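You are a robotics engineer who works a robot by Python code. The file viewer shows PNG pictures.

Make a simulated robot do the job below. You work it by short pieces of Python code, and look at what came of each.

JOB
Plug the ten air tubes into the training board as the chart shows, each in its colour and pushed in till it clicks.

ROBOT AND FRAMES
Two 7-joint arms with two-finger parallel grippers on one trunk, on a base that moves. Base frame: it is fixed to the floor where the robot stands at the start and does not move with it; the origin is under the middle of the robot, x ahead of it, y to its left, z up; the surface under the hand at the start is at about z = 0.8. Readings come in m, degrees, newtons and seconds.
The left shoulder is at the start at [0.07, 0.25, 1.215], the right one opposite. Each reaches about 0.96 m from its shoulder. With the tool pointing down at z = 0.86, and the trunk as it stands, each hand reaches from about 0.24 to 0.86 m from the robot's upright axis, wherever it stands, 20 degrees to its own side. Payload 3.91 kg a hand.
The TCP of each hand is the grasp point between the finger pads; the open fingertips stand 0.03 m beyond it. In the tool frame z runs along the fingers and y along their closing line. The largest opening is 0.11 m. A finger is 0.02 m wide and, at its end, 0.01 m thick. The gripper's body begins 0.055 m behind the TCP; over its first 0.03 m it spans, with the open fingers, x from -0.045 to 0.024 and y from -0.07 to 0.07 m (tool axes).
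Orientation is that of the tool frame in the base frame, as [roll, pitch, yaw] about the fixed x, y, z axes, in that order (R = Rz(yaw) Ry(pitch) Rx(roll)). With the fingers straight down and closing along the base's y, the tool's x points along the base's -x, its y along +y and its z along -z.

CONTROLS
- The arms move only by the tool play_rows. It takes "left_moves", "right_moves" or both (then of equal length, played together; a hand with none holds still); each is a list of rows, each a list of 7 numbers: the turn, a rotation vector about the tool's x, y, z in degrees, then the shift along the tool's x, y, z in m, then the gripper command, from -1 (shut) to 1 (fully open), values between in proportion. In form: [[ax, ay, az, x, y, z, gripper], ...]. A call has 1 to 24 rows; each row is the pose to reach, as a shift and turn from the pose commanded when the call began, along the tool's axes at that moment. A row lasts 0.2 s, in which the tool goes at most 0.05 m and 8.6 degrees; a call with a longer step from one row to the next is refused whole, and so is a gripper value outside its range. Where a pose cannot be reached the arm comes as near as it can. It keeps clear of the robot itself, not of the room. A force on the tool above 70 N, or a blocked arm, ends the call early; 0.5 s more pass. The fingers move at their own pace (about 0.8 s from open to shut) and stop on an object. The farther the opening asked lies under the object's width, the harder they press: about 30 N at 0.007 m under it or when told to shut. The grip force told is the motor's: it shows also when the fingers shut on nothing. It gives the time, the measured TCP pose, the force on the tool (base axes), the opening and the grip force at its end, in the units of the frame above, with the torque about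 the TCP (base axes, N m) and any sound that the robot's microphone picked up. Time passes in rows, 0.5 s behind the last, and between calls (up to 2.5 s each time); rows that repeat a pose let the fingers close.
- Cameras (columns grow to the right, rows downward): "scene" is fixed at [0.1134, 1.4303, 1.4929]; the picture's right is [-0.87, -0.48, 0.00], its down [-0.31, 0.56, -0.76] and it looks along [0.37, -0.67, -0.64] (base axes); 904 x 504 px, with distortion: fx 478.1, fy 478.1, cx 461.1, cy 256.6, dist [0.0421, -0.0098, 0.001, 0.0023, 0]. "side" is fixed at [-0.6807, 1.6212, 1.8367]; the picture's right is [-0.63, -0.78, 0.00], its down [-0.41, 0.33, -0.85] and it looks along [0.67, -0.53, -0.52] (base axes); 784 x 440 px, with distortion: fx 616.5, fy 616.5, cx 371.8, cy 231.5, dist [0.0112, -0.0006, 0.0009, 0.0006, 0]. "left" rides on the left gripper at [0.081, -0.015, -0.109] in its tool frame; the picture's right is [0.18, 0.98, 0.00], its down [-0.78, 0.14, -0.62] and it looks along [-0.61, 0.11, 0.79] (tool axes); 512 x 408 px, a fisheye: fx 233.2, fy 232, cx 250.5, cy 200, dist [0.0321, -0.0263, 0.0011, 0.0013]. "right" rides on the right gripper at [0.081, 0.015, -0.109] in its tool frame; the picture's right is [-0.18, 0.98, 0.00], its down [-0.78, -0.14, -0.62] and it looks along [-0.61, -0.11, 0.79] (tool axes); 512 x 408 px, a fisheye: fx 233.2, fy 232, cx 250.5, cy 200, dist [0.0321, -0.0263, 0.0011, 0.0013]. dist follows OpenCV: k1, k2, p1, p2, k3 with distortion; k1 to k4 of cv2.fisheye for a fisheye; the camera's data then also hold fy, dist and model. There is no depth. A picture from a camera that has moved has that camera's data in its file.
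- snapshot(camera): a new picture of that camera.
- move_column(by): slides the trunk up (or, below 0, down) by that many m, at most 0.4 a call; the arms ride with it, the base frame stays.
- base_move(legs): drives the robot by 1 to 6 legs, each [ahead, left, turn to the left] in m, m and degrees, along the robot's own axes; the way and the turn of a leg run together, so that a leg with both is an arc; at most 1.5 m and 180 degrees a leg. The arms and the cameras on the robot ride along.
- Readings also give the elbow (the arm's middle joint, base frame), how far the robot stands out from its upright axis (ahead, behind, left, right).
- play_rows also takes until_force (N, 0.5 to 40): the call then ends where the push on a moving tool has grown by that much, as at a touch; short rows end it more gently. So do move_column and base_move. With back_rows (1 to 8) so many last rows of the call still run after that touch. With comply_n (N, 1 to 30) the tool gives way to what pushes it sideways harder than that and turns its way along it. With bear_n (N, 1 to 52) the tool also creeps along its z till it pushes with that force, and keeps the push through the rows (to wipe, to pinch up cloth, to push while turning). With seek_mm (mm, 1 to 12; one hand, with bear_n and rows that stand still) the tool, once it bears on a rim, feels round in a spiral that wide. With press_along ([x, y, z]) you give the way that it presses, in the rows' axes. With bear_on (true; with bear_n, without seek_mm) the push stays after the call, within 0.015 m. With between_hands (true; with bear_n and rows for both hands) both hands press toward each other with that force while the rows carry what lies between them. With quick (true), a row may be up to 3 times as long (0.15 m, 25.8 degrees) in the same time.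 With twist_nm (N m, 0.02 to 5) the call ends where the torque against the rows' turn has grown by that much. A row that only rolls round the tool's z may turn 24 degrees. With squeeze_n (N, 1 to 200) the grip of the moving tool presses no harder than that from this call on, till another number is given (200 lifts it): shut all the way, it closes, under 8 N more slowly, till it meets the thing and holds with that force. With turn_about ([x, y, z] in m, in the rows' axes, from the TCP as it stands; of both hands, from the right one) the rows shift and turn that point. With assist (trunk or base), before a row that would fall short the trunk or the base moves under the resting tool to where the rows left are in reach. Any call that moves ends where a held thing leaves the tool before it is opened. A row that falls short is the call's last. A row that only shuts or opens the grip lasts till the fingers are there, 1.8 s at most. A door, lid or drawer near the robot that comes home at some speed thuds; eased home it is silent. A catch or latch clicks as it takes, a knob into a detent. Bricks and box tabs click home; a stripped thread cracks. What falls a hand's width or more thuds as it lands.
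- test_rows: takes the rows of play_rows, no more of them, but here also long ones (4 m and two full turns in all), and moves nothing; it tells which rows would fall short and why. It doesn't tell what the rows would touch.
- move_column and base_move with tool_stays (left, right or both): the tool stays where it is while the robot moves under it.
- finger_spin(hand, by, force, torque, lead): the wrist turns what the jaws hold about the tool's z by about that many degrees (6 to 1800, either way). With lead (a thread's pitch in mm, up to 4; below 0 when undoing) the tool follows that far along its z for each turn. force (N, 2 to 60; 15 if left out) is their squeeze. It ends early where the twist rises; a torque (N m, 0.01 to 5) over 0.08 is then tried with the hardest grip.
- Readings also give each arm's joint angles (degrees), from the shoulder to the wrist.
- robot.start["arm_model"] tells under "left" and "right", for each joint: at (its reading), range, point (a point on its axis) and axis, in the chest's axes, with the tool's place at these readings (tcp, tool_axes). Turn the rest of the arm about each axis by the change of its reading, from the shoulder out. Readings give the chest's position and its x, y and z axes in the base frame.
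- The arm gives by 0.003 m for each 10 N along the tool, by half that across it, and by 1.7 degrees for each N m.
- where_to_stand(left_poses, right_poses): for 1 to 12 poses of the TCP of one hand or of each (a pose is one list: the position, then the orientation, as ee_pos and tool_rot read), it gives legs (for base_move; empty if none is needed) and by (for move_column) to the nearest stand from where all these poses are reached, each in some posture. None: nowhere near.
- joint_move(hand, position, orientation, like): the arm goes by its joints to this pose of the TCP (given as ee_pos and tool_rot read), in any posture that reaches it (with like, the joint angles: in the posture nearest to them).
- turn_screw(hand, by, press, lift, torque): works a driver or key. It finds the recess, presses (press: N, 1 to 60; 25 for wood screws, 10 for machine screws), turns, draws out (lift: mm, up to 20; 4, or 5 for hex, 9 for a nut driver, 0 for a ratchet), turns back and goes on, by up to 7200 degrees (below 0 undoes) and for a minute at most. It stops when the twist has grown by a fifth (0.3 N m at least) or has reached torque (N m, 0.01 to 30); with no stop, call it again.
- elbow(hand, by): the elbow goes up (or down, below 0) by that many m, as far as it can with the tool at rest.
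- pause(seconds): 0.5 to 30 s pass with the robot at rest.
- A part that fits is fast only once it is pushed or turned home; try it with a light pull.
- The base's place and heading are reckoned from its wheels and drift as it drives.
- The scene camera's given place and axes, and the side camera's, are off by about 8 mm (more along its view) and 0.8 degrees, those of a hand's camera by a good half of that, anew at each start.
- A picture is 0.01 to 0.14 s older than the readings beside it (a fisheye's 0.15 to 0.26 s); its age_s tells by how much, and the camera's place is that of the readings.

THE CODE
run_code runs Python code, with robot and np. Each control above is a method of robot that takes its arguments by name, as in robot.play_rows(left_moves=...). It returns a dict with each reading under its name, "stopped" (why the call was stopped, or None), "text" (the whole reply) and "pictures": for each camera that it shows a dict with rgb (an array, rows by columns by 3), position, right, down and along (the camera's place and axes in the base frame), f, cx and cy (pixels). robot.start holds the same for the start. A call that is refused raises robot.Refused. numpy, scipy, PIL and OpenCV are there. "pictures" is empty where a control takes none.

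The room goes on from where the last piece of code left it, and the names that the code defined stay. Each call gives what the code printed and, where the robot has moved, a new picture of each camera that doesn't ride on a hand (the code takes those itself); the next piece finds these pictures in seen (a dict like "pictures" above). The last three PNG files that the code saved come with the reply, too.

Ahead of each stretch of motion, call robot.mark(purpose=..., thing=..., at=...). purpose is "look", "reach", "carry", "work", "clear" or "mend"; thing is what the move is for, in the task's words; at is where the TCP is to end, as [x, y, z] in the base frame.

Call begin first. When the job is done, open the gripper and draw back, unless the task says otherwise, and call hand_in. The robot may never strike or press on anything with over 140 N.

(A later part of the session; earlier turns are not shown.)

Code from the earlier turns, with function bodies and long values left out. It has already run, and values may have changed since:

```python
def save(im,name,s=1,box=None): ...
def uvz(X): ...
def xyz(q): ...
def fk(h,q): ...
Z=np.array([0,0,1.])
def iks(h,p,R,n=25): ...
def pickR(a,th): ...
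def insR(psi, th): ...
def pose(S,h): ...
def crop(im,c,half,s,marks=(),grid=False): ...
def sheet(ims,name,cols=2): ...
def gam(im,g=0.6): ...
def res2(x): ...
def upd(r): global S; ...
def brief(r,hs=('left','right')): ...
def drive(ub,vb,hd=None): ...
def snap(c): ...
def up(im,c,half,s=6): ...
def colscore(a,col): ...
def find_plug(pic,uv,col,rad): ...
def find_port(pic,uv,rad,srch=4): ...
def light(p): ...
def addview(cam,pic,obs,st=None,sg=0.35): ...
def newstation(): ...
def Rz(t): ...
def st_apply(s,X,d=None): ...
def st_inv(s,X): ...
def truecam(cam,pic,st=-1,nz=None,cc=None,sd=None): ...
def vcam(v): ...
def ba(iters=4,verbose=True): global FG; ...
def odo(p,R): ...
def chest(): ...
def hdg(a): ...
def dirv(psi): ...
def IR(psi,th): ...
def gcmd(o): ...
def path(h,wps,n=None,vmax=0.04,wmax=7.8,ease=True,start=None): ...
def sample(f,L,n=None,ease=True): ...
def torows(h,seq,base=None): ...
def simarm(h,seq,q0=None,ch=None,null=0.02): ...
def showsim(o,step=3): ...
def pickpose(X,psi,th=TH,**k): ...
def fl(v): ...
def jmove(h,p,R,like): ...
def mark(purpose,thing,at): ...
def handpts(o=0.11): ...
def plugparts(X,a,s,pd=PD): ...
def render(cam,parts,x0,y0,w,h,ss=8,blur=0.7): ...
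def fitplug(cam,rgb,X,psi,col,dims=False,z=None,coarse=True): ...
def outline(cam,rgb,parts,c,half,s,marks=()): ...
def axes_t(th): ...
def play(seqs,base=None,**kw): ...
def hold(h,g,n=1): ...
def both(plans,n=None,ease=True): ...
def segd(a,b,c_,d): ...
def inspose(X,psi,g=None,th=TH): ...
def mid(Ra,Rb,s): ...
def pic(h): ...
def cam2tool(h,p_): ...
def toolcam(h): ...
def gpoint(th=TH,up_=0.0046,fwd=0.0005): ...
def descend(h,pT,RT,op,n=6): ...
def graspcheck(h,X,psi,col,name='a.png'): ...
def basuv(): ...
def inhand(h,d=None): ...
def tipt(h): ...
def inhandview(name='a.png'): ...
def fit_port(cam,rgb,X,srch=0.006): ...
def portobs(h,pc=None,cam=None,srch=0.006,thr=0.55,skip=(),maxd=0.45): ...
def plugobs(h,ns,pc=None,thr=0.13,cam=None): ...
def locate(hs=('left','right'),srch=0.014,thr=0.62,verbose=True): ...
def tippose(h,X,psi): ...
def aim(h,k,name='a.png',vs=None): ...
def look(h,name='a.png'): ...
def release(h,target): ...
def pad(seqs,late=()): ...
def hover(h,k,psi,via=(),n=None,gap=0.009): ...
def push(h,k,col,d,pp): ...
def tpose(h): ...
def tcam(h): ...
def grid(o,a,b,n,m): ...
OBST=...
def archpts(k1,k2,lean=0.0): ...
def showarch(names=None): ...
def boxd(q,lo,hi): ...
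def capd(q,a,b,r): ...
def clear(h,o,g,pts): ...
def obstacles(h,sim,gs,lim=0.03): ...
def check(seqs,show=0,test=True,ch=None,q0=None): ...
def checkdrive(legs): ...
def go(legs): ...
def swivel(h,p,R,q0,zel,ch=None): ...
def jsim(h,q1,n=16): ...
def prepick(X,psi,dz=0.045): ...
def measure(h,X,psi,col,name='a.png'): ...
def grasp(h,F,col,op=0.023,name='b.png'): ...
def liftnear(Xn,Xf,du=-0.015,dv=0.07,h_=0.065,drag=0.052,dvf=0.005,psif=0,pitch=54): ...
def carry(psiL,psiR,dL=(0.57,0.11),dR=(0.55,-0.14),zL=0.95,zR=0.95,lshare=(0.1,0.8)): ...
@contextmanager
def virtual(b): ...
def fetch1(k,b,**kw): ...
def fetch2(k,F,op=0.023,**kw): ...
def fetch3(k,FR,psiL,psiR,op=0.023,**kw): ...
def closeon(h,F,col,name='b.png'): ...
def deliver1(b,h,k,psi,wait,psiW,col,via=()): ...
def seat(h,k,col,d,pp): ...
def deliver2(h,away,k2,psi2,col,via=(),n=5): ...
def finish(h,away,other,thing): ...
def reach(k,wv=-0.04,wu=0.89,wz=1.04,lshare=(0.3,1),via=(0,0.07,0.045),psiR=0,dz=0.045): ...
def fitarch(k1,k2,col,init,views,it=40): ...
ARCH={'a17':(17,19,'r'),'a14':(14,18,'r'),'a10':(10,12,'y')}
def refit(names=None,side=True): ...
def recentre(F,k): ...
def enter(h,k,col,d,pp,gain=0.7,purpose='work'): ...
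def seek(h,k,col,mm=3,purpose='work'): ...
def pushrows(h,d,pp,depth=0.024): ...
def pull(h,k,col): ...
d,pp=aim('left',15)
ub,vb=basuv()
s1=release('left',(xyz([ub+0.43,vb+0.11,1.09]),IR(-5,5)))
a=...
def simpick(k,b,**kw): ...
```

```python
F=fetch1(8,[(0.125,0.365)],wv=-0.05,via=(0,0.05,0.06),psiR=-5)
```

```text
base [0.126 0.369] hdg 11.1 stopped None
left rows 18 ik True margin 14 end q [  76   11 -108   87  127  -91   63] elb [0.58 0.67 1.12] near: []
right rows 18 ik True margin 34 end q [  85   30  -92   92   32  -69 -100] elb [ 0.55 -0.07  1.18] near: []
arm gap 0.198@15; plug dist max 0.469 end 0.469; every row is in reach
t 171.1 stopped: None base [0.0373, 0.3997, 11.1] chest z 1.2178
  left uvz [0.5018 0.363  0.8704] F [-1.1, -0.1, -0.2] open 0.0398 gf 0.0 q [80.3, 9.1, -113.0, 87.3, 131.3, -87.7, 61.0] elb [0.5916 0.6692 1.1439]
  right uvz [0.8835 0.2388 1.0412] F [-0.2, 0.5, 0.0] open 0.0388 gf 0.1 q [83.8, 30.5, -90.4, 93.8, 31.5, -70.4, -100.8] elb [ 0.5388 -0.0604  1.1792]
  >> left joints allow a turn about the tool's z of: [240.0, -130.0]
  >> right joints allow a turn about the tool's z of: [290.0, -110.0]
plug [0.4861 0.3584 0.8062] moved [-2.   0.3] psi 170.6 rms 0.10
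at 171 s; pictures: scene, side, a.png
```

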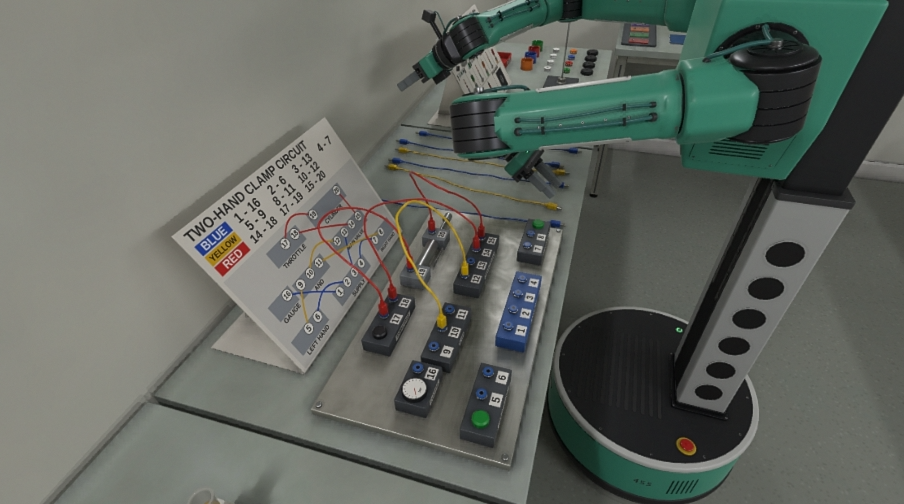

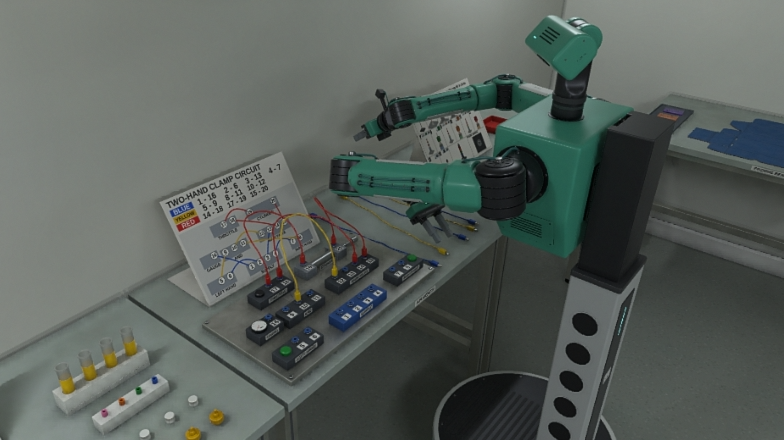

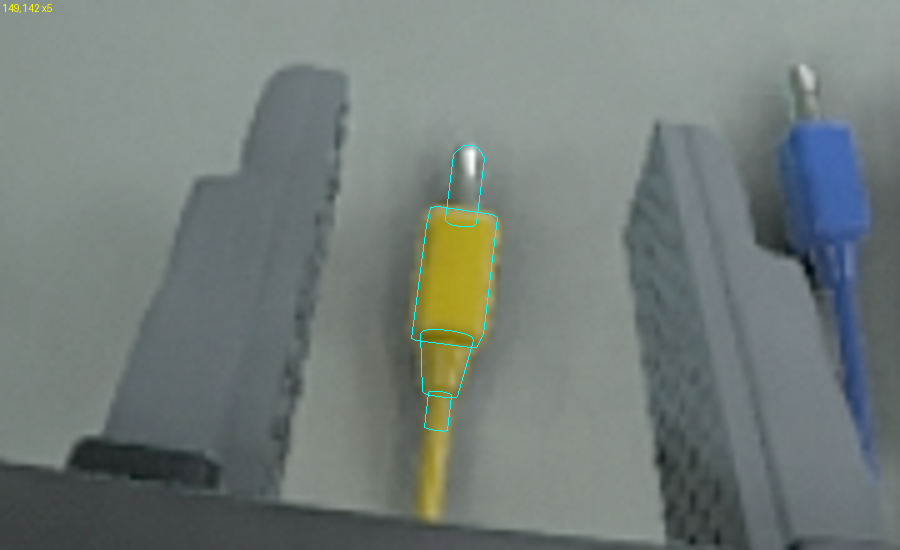

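```python
recentre(F,8);refit(['a15'])
FR=fetch2(8,F,dv=0.02,psif=-10,drag=0.054,dvf=0.008)
```

```text
a15 [[0.614, 0.592, 0.923], [0.627, 0.645, 0.987], [0.69, 0.671, 1.029], [0.743, 0.624, 1.001], [0.728, 0.593, 0.926]]
left along -0.5 side -0.0 up 5.1 dpsi 0.2 rms 0.12 pitch -0.13 F [0.7, -0.3, -0.3] stopped None
closed: opening 0.0119 grip 29.9 F [0.0, 0.4, -0.3]
left rows 10 ik True margin 17 end q [  94   14 -117  127   76  -67  107] elb [0.6  0.69 1.24] near: []
right rows 10 ik True margin 41 end q [ 70  18 -95  81  16 -70 -87] elb [0.56 0.01 1.08] near: []
arm gap 0.207@2; plug dist max 0.486 end 0.428; every row is in reach
t 176.1 stopped: None base [0.0373, 0.3997, 11.1] chest z 1.2186
  left uvz [0.4603 0.3899 0.8969] F [0.3, 0.4, 0.0] open 0.0119 gf 29.7 q [100.2, 10.7, -122.4, 127.7, 78.8, -59.9, 109.8] elb [0.5897 0.6787 1.2781]
  right uvz [0.8662 0.3026 0.8777] F [-0.1, 0.7, -1.0] open 0.0441 gf 0.0 q [70.0, 18.9, -95.4, 82.7, 15.6, -70.7, -86.1] elb [0.5445 0.0102 1.0844]
  >> left joints allow a turn about the tool's z of: [280.0, -70.0]
  >> right joints allow a turn about the tool's z of: [240.0, -120.0]
plug [0.8956 0.2951 0.8062] moved [2.6 0.5] psi -12.3 rms 0.10
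at 176 s; pictures: scene, side, b.png, c.png, a.png
```

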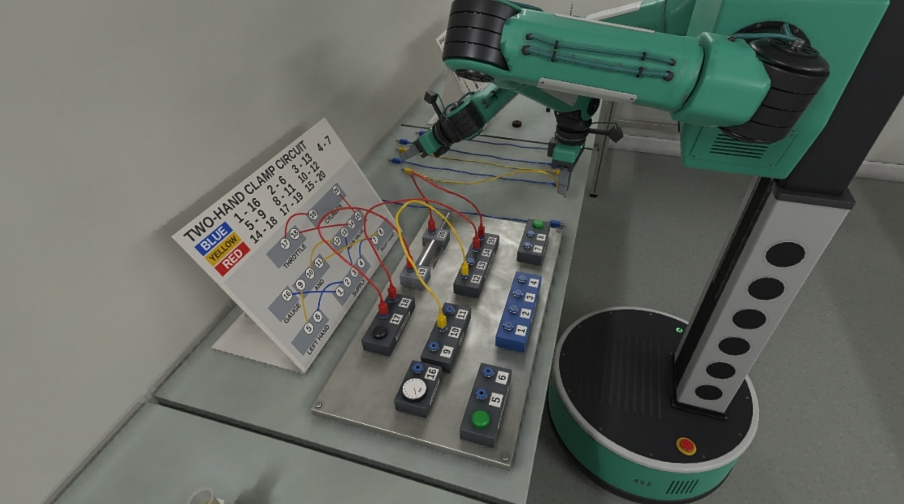

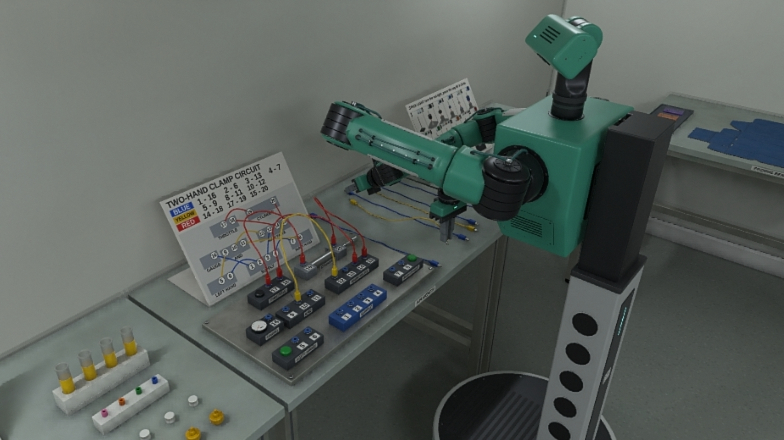

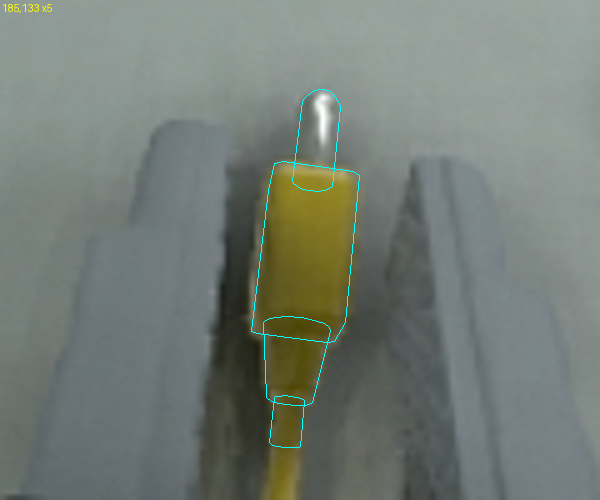

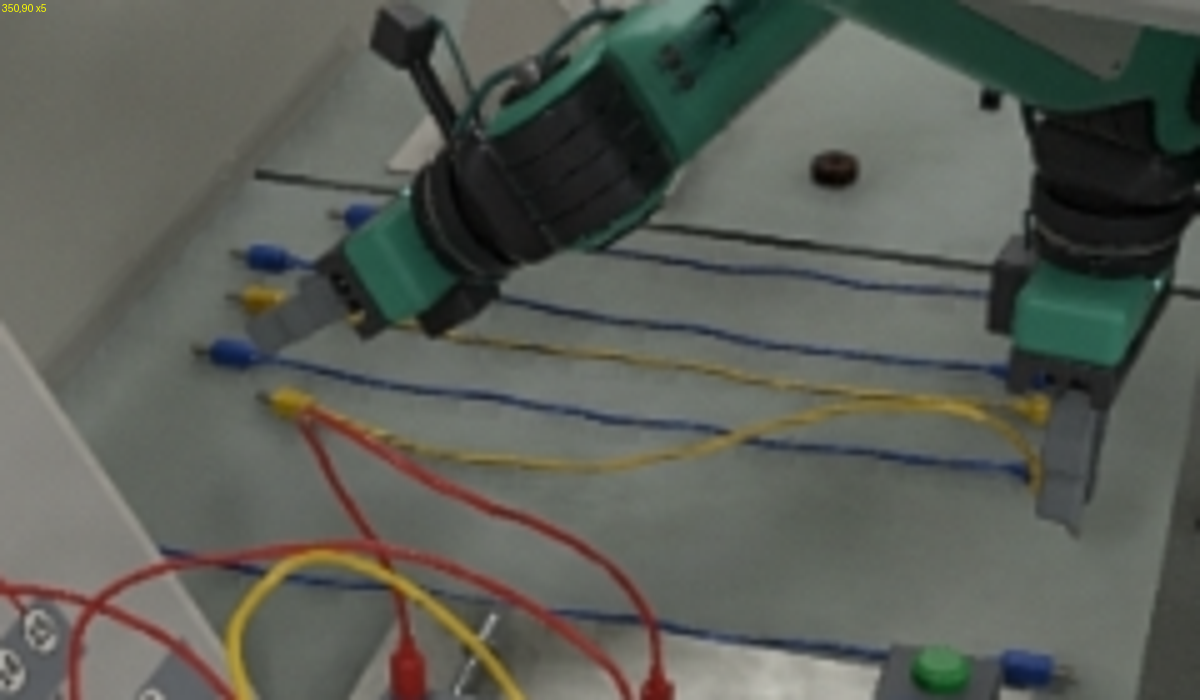

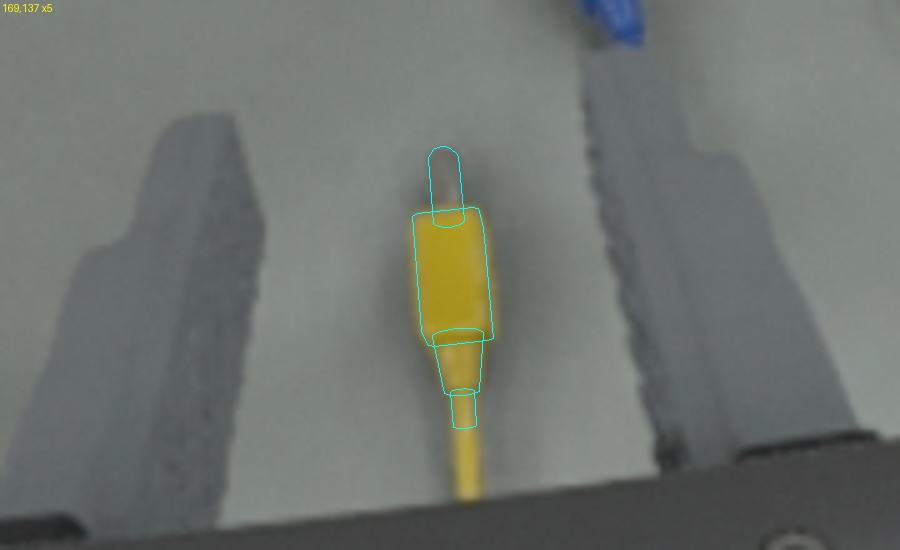

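```python
path.__defaults__=(None,0.043,8.2,True,None)
ok=fetch3(8,FR,-18,8,dL=(0.61,0.12),dR=(0.57,-0.14),zL=1.09,zR=1.05)
checkdrive([(-0.05,0.67)])
with virtual((-0.05,0.67)):
    s1=hover('left',11,-18,via=[(*inspose(xyz([0.585,0.805,0.97]),-18),0)],n=5);f,L=path('right',[(*inspose(xyz([0.51,0.54,0.95]),5),0)])
    check(pad({'left':s1,'right':sample(f,L,len(s1))}))
```

```text
right along -1.1 side 0.8 up 4.0 dpsi 0.5 rms 0.11 pitch -0.20 F [-0.1, -0.3, 0.2] stopped None
closed: opening 0.0119 grip 29.6 F [-0.7, -0.6, 0.1]
left rows 22 ik True margin 15 end q [ 111   44 -107  120   68  -62   67] elb [0.49 0.87 1.32] near: []
right rows 22 ik True margin 3 end q [  47   26  -39  127   34 -111   46] elb [ 0.47 -0.05  0.98] near: []
arm gap 0.190@9; plug dist max 0.426 end 0.266; every row is in reach
t 183.5 stopped: None base [0.0373, 0.3997, 11.1] chest z 1.218
  left uvz [0.7139 0.5014 1.1103] F [-0.8, 0.9, -0.1] open 0.0119 gf 30.3 q [124.1, 38.9, -122.6, 120.6, 71.5, -52.4, 72.2] elb [0.4752 0.8602 1.3885]
  right uvz [0.6694 0.2337 1.067 ] F [-0.9, -0.6, 0.2] open 0.0119 gf 30.5 q [55.0, 34.2, -49.1, 127.6, 41.5, -104.8, 56.3] elb [ 0.4731 -0.0865  1.0306]
  >> left joints allow a turn about the tool's z of: [250.0, -110.0]
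  >> right joints allow a turn about the tool's z of: [130.0, -270.0]
drive left near: []
drive right near: []
left rows 7 ik True margin 23 end q [  95   37 -122  106   45  -45   77] elb [0.36 1.14 1.24] near: ['blocks:fing 30mm@6', 'a10:fing 20mm@6']
right rows 7 ik True margin 12 end q [ 48  36 -60 126  30 -95  63] elb [0.27 0.19 1.  ] near: []
arm gap 0.278@0; plug dist max 0.291 end 0.291; every row is in reach
at 183 s; pictures: scene, side, b.png, a.png
```

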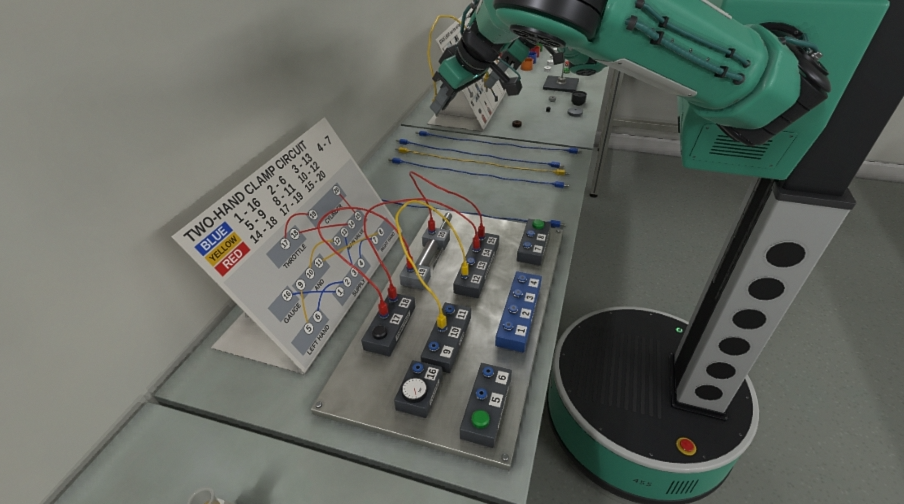

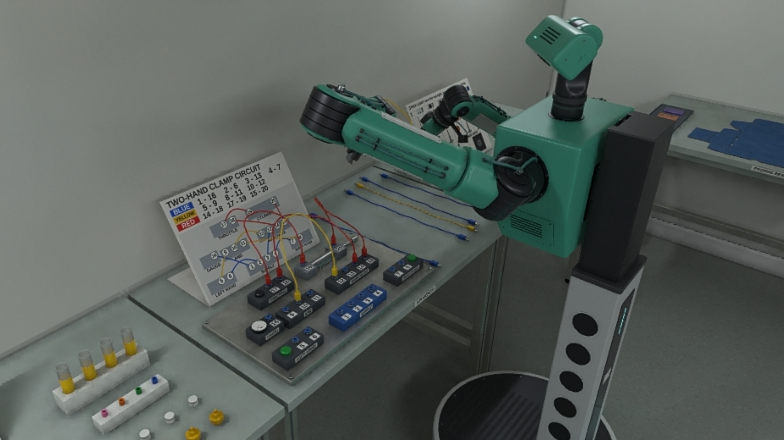

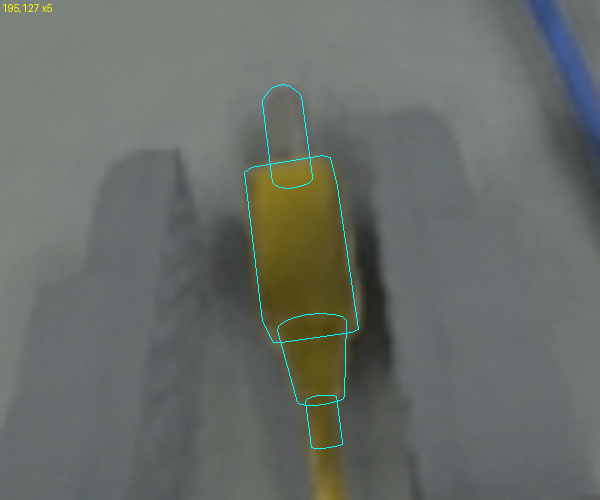

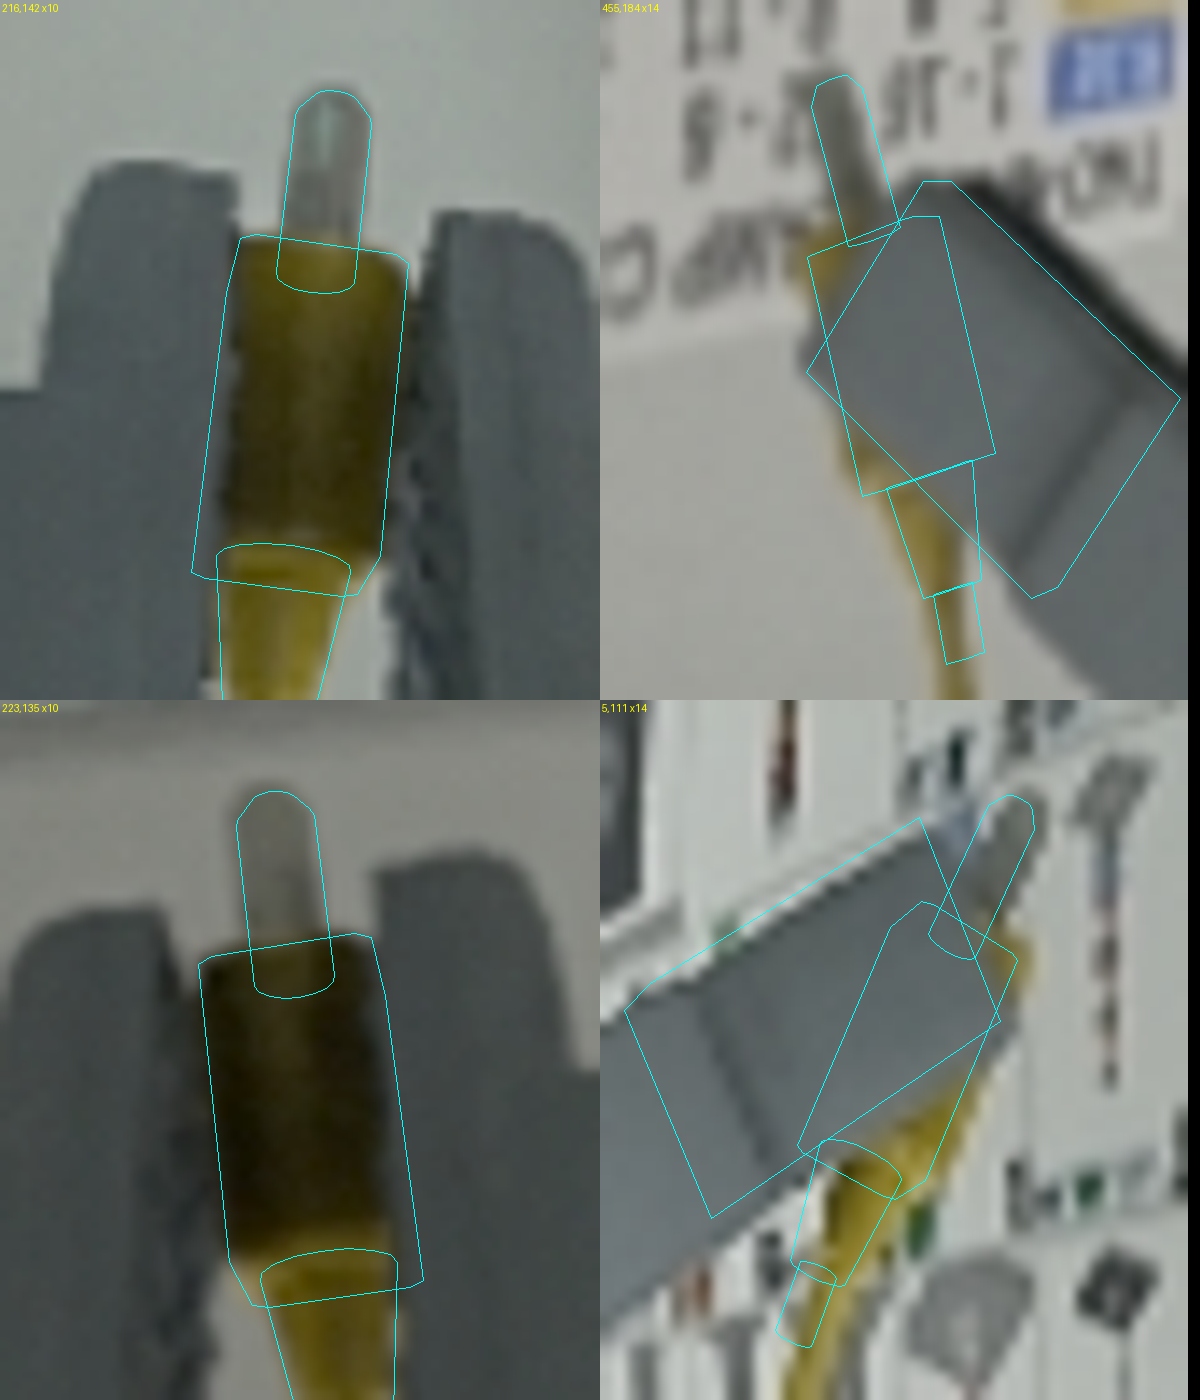

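```python
d,pp=deliver1([(-0.05,0.67)],'left',11,-15,[0.51,0.545,0.95],5,'yellow',via=[(*inspose(xyz([0.585,0.805,0.97]),-15),0)])
```

```text
base [-0.051  0.668] hdg 10.5 stopped None
left ports ['p9', 'p11', 'p13', 'p16'] bad [] rms 0.15 nz [ 0.7 -0.3  0.1 -0.1 -0.8 -0. ]
right ports ['p2', 'p3', 'p4', 'p7', 'p8'] bad [] rms 0.17 nz [-0.4  0.3  0.2  0.2  0.7  0.1]
station [ 0.0112 -0.0211  0.0173] z {'p': 0.8519, 'n': 0.8066, 's': 0.8184}
left rows 7 ik True margin 23 end q [  95   36 -122  106   44  -47   81] elb [0.36 1.14 1.24] near: ['blocks:fing 29mm@6', 'a10:fing 21mm@6']
right rows 7 ik True margin 11 end q [ 49  35 -60 125  30 -96  63] elb [0.27 0.2  1.  ] near: []
arm gap 0.277@0; plug dist max 0.286 end 0.286; every row is in reach
t 188.3 stopped: None base [-0.1998, 0.6652, 10.4] chest z 1.2172
  left uvz [0.5882 0.8201 0.9023] F [0.2, -0.1, -0.6] open 0.0119 gf 30.2 q [97.1, 35.2, -124.7, 106.9, 43.7, -46.1, 83.5] elb [0.3632 1.149  1.25  ]
  right uvz [0.4803 0.5553 0.9693] F [0.4, 0.0, 0.4] open 0.0119 gf 30.7 q [45.5, 34.2, -56.5, 126.1, 28.2, -97.2, 60.0] elb [0.2499 0.2231 0.9862]
  >> left joints allow a turn about the tool's z of: [280.0, -180.0]
  >> right joints allow a turn about the tool's z of: [160.0, -290.0]
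left ports ['p2', 'p3', 'p9', 'p11', 'p13', 'p16'] bad [] rms 0.25 nz [-0.3 -0.9 -0.3 -1.6 -0.2  1. ]
right ports ['p2', 'p3', 'p4', 'p7', 'p8'] bad [] rms 0.14 nz [-0.6  0.4  0.2  1.   0.8  0.6]
station [ 0.0122 -0.0205  0.0159] z {'p': 0.8519, 'n': 0.8066, 's': 0.8184}
port-tip uvz mm [ 0.   0.4 -7.6] axis [-0.27  0.04]
at 188 s; pictures: scene, side, a.png
```

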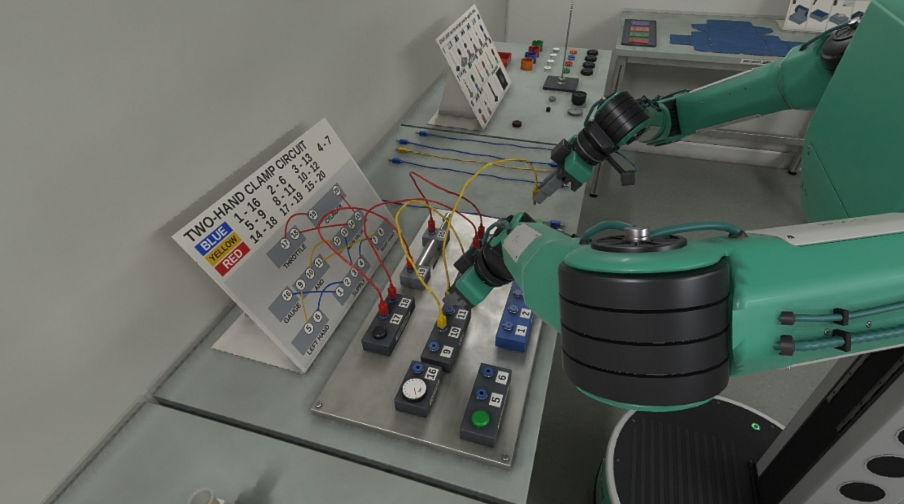

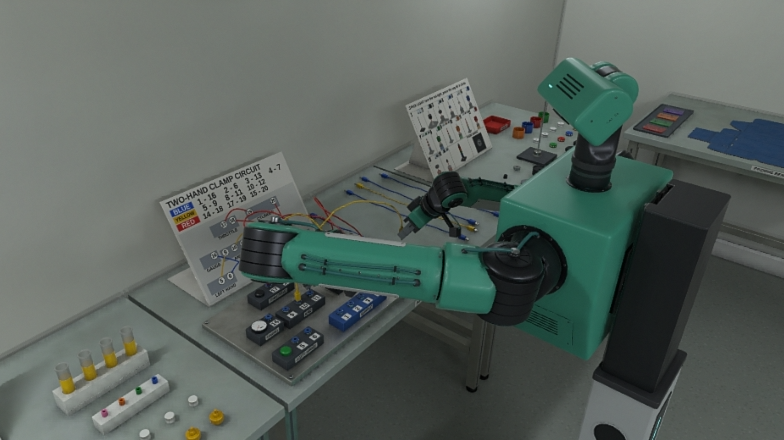

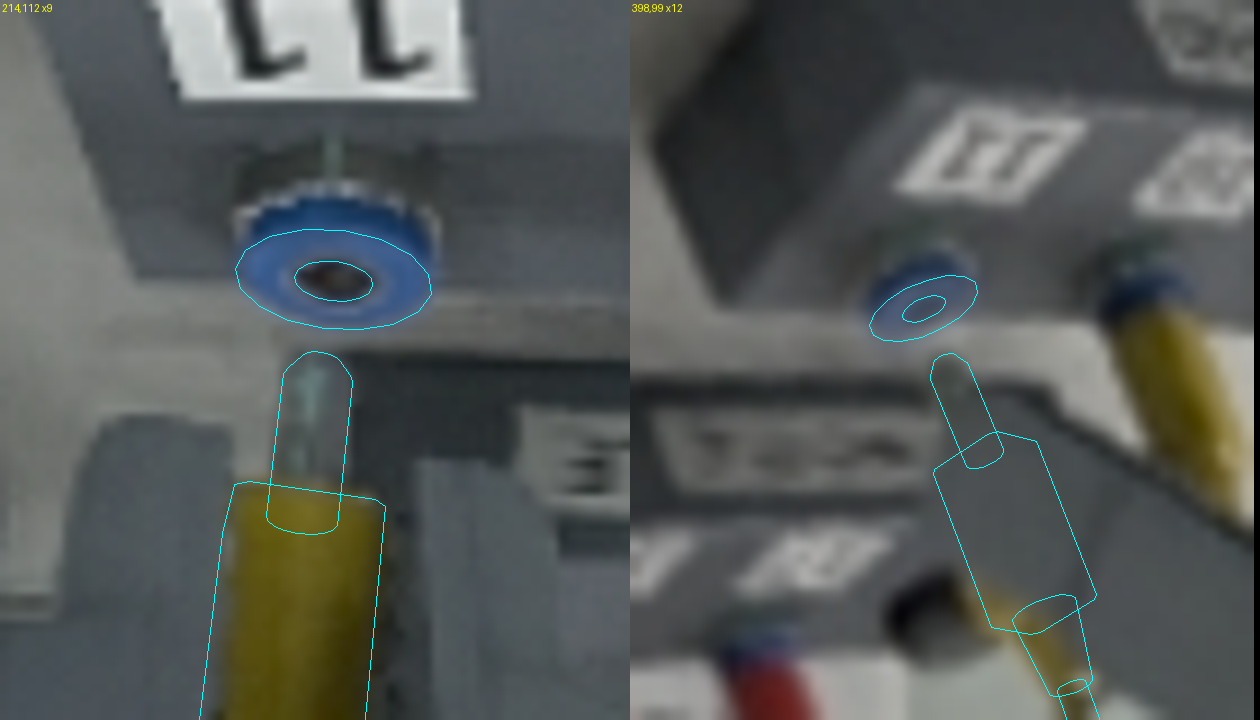

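```python
if seat('left',11,'yellow',d,pp):
    d,pp=deliver2('left',(xyz([0.47,0.84,1.03]),IR(-12,20)),8,5,'yellow')
```

```text
t 190.5 stopped: None base [-0.1999, 0.6652, 10.5] chest z 1.2185
  left uvz [0.588  0.8235 0.8812] F [-7.3, 5.2, 22.3] open 0.0119 gf 30.2 q [93.6, 34.9, -124.0, 105.2, 39.8, -45.9, 84.9] elb [0.3642 1.1483 1.2297]
  >> left joints allow a turn about the tool's z of: [280.0, -180.0]
  >> heard: snap
went down 21.1 mm, gap was 7.6
pull: F [-4.2, 1.8, -2.4] went up 0.5 mm []
pull: F [-3.5, 2.2, -5.4] went up 0.5 mm []
port 11 holds True
left rows 8 ik True margin 18 end q [ 110   47 -115  126   76  -66   71] elb [0.3  1.19 1.31] near: ['blocks:fing 6mm@0', 'a10:fing 12mm@0']
right rows 8 ik True margin 18 end q [ 42  37 -62 122  23 -87  62] elb [0.24 0.19 0.98] near: ['blocks:fing 22mm@7']
arm gap 0.287@0; plug dist max 0.324 end 0.324; every row is in reach
t 194.5 stopped: None base [-0.1998, 0.6652, 10.4] chest z 1.2162
  left uvz [0.4645 0.8486 1.0305] F [0.2, -0.4, 1.1] open 0.026 gf 0.1 q [117.5, 43.1, -123.1, 126.8, 76.8, -60.6, 74.5] elb [0.3024 1.1953 1.3456]
  right uvz [0.4802 0.5511 0.9005] F [-0.9, -1.3, -0.2] open 0.0119 gf 30.1 q [39.6, 36.1, -60.0, 122.5, 21.9, -88.5, 60.2] elb [0.2204 0.2146 0.9673]
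  >> left joints allow a turn about the tool's z of: [250.0, -100.0]
  >> right joints allow a turn about the tool's z of: [170.0, -300.0]
right ports ['p3', 'p4', 'p7', 'p8'] bad [] rms 0.16 nz [-0.4  0.3  0.   0.4  1.1 -0.3]
left ports ['p1', 'p2', 'p3', 'p4', 'p5', 'p6', 'p7', 'p8', 'p9', 'p13', 'p16'] bad [] rms 0.13 nz [ 0.   0.1 -0.7 -0.1  0.2 -0.7]
station [ 0.0122 -0.021   0.0168] z {'p': 0.8519, 'n': 0.8065, 's': 0.8183}
port-tip uvz mm [ 1.1  0.5 -6.1] axis [-0.06 -0.03]
at 195 s; pictures: scene, side, b.png, a.png
```

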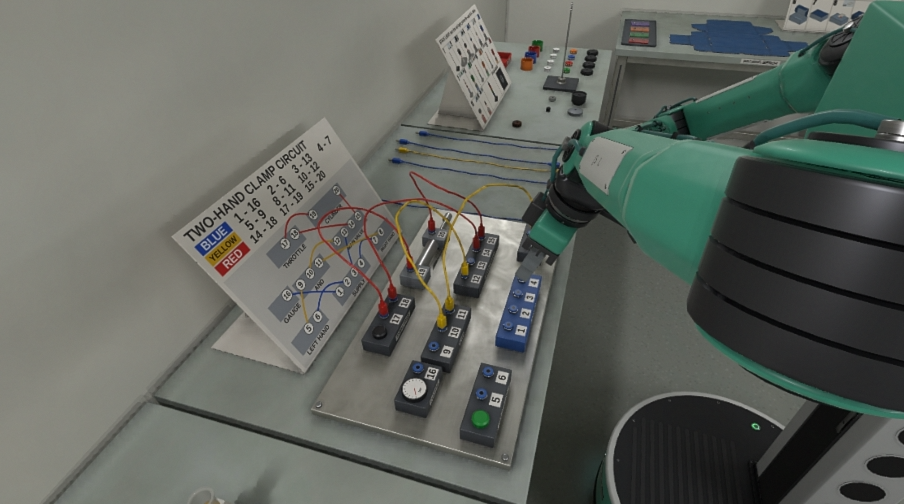

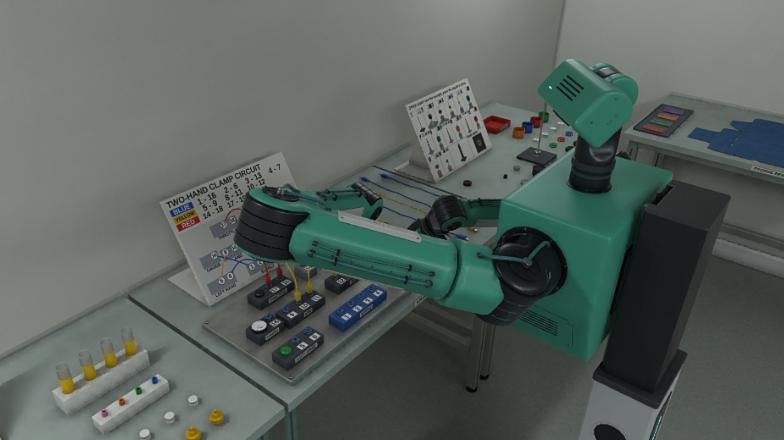

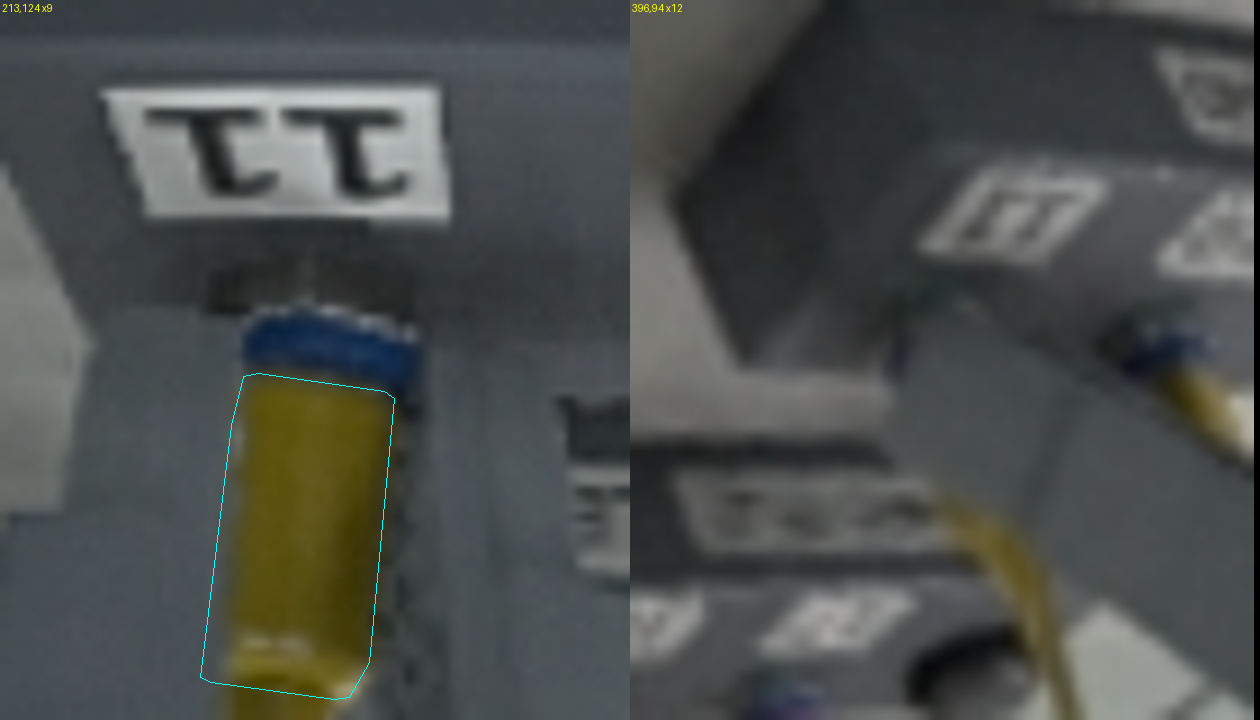

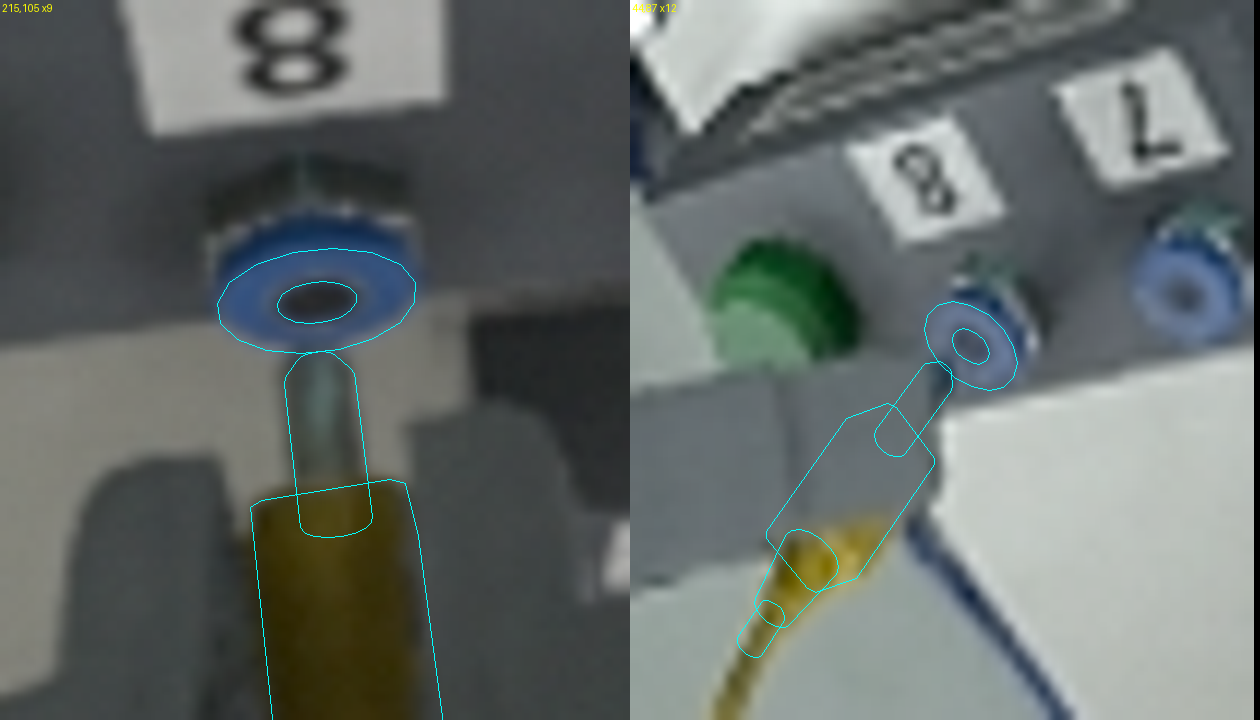

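```python
def pushrows(h,d,pp,depth=0.024):
    pt,Rt=pp;hd=Rt[:,2]*[1,1,0];hd/=np.linalg.norm(hd)
    lat=np.array([d[0],d[1],0])*0.75-hd*0.0005;gap=-d[2];z1=max(gap-.004,.001)
    zs=[z1*.5,z1]+list(np.linspace(z1,gap+depth,7)[1:])
    return [(pt+lat*(1 if i else .7)-Z*z,Rt,0) for i,z in enumerate(zs)]
OPEN=0.022
if seat('right',8,'yellow',d,pp):
    ub,vb=basuv()
    finish('right',inspose(xyz([0.475,0.48,1.0]),15),(xyz([ub+0.43,vb+0.13,1.11]),IR(-5,0)),'yellow air tube 8-11')
    OBST['a8']=archpts(8,11,30);ARCH['a8']=(8,11,'y');refit(['a8'],side=False)
    save(pic('left'),'l.png',2)
```

```text
t 196.4 stopped: None base [-0.1998, 0.6651, 10.4] chest z 1.2146
  right uvz [0.4799 0.5514 0.8812] F [-1.1, 0.3, 23.0] open 0.0119 gf 30.1 q [37.5, 36.0, -60.8, 120.9, 18.4, -85.5, 60.8] elb [0.2114 0.2158 0.9585]
  >> right joints allow a turn about the tool's z of: [170.0, -300.0]
  >> heard: snap
went down 19.3 mm, gap was 6.1
pull: F [-2.6, 1.2, -1.2] went up -0.6 mm []
pull: F [-2.9, 1.6, -5.1] went up -0.5 mm []
port 8 holds True
left rows 7 ik True margin 17 end q [ 121   40 -110  126  109  -77   76] elb [0.31 1.15 1.37] near: []
right rows 7 ik True margin 9 end q [ 48  50 -51 135  44 -90  52] elb [0.22 0.12 1.04] near: ['blocks:fing 5mm@0']
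arm gap 0.300@2; plug dist max 0.340 end 0.340; every row is in reach
t 200.5 stopped: None base [-0.1998, 0.6651, 10.4] chest z 1.2178
  left uvz [0.3764 0.8201 1.112 ] F [1.0, 0.4, 0.9] open 0.0223 gf 0.0 q [125.0, 39.2, -113.9, 127.0, 111.3, -74.1, 75.2] elb [0.2983 1.1735 1.3951]
  right uvz [0.4424 0.4918 1.0202] F [-0.3, 0.0, 0.9] open 0.0219 gf 0.2 q [46.1, 48.6, -48.5, 135.9, 43.3, -91.5, 50.9] elb [0.2066 0.1463 1.0364]
  >> left joints allow a turn about the tool's z of: [250.0, -120.0]
  >> right joints allow a turn about the tool's z of: [160.0, -270.0]
a8 [[0.522, 0.544, 0.925], [0.574, 0.581, 0.977], [0.622, 0.648, 0.986], [0.633, 0.731, 0.974], [0.621, 0.795, 0.924]]
at 200 s; pictures: scene, side, b.png, arch.png, l.png
```

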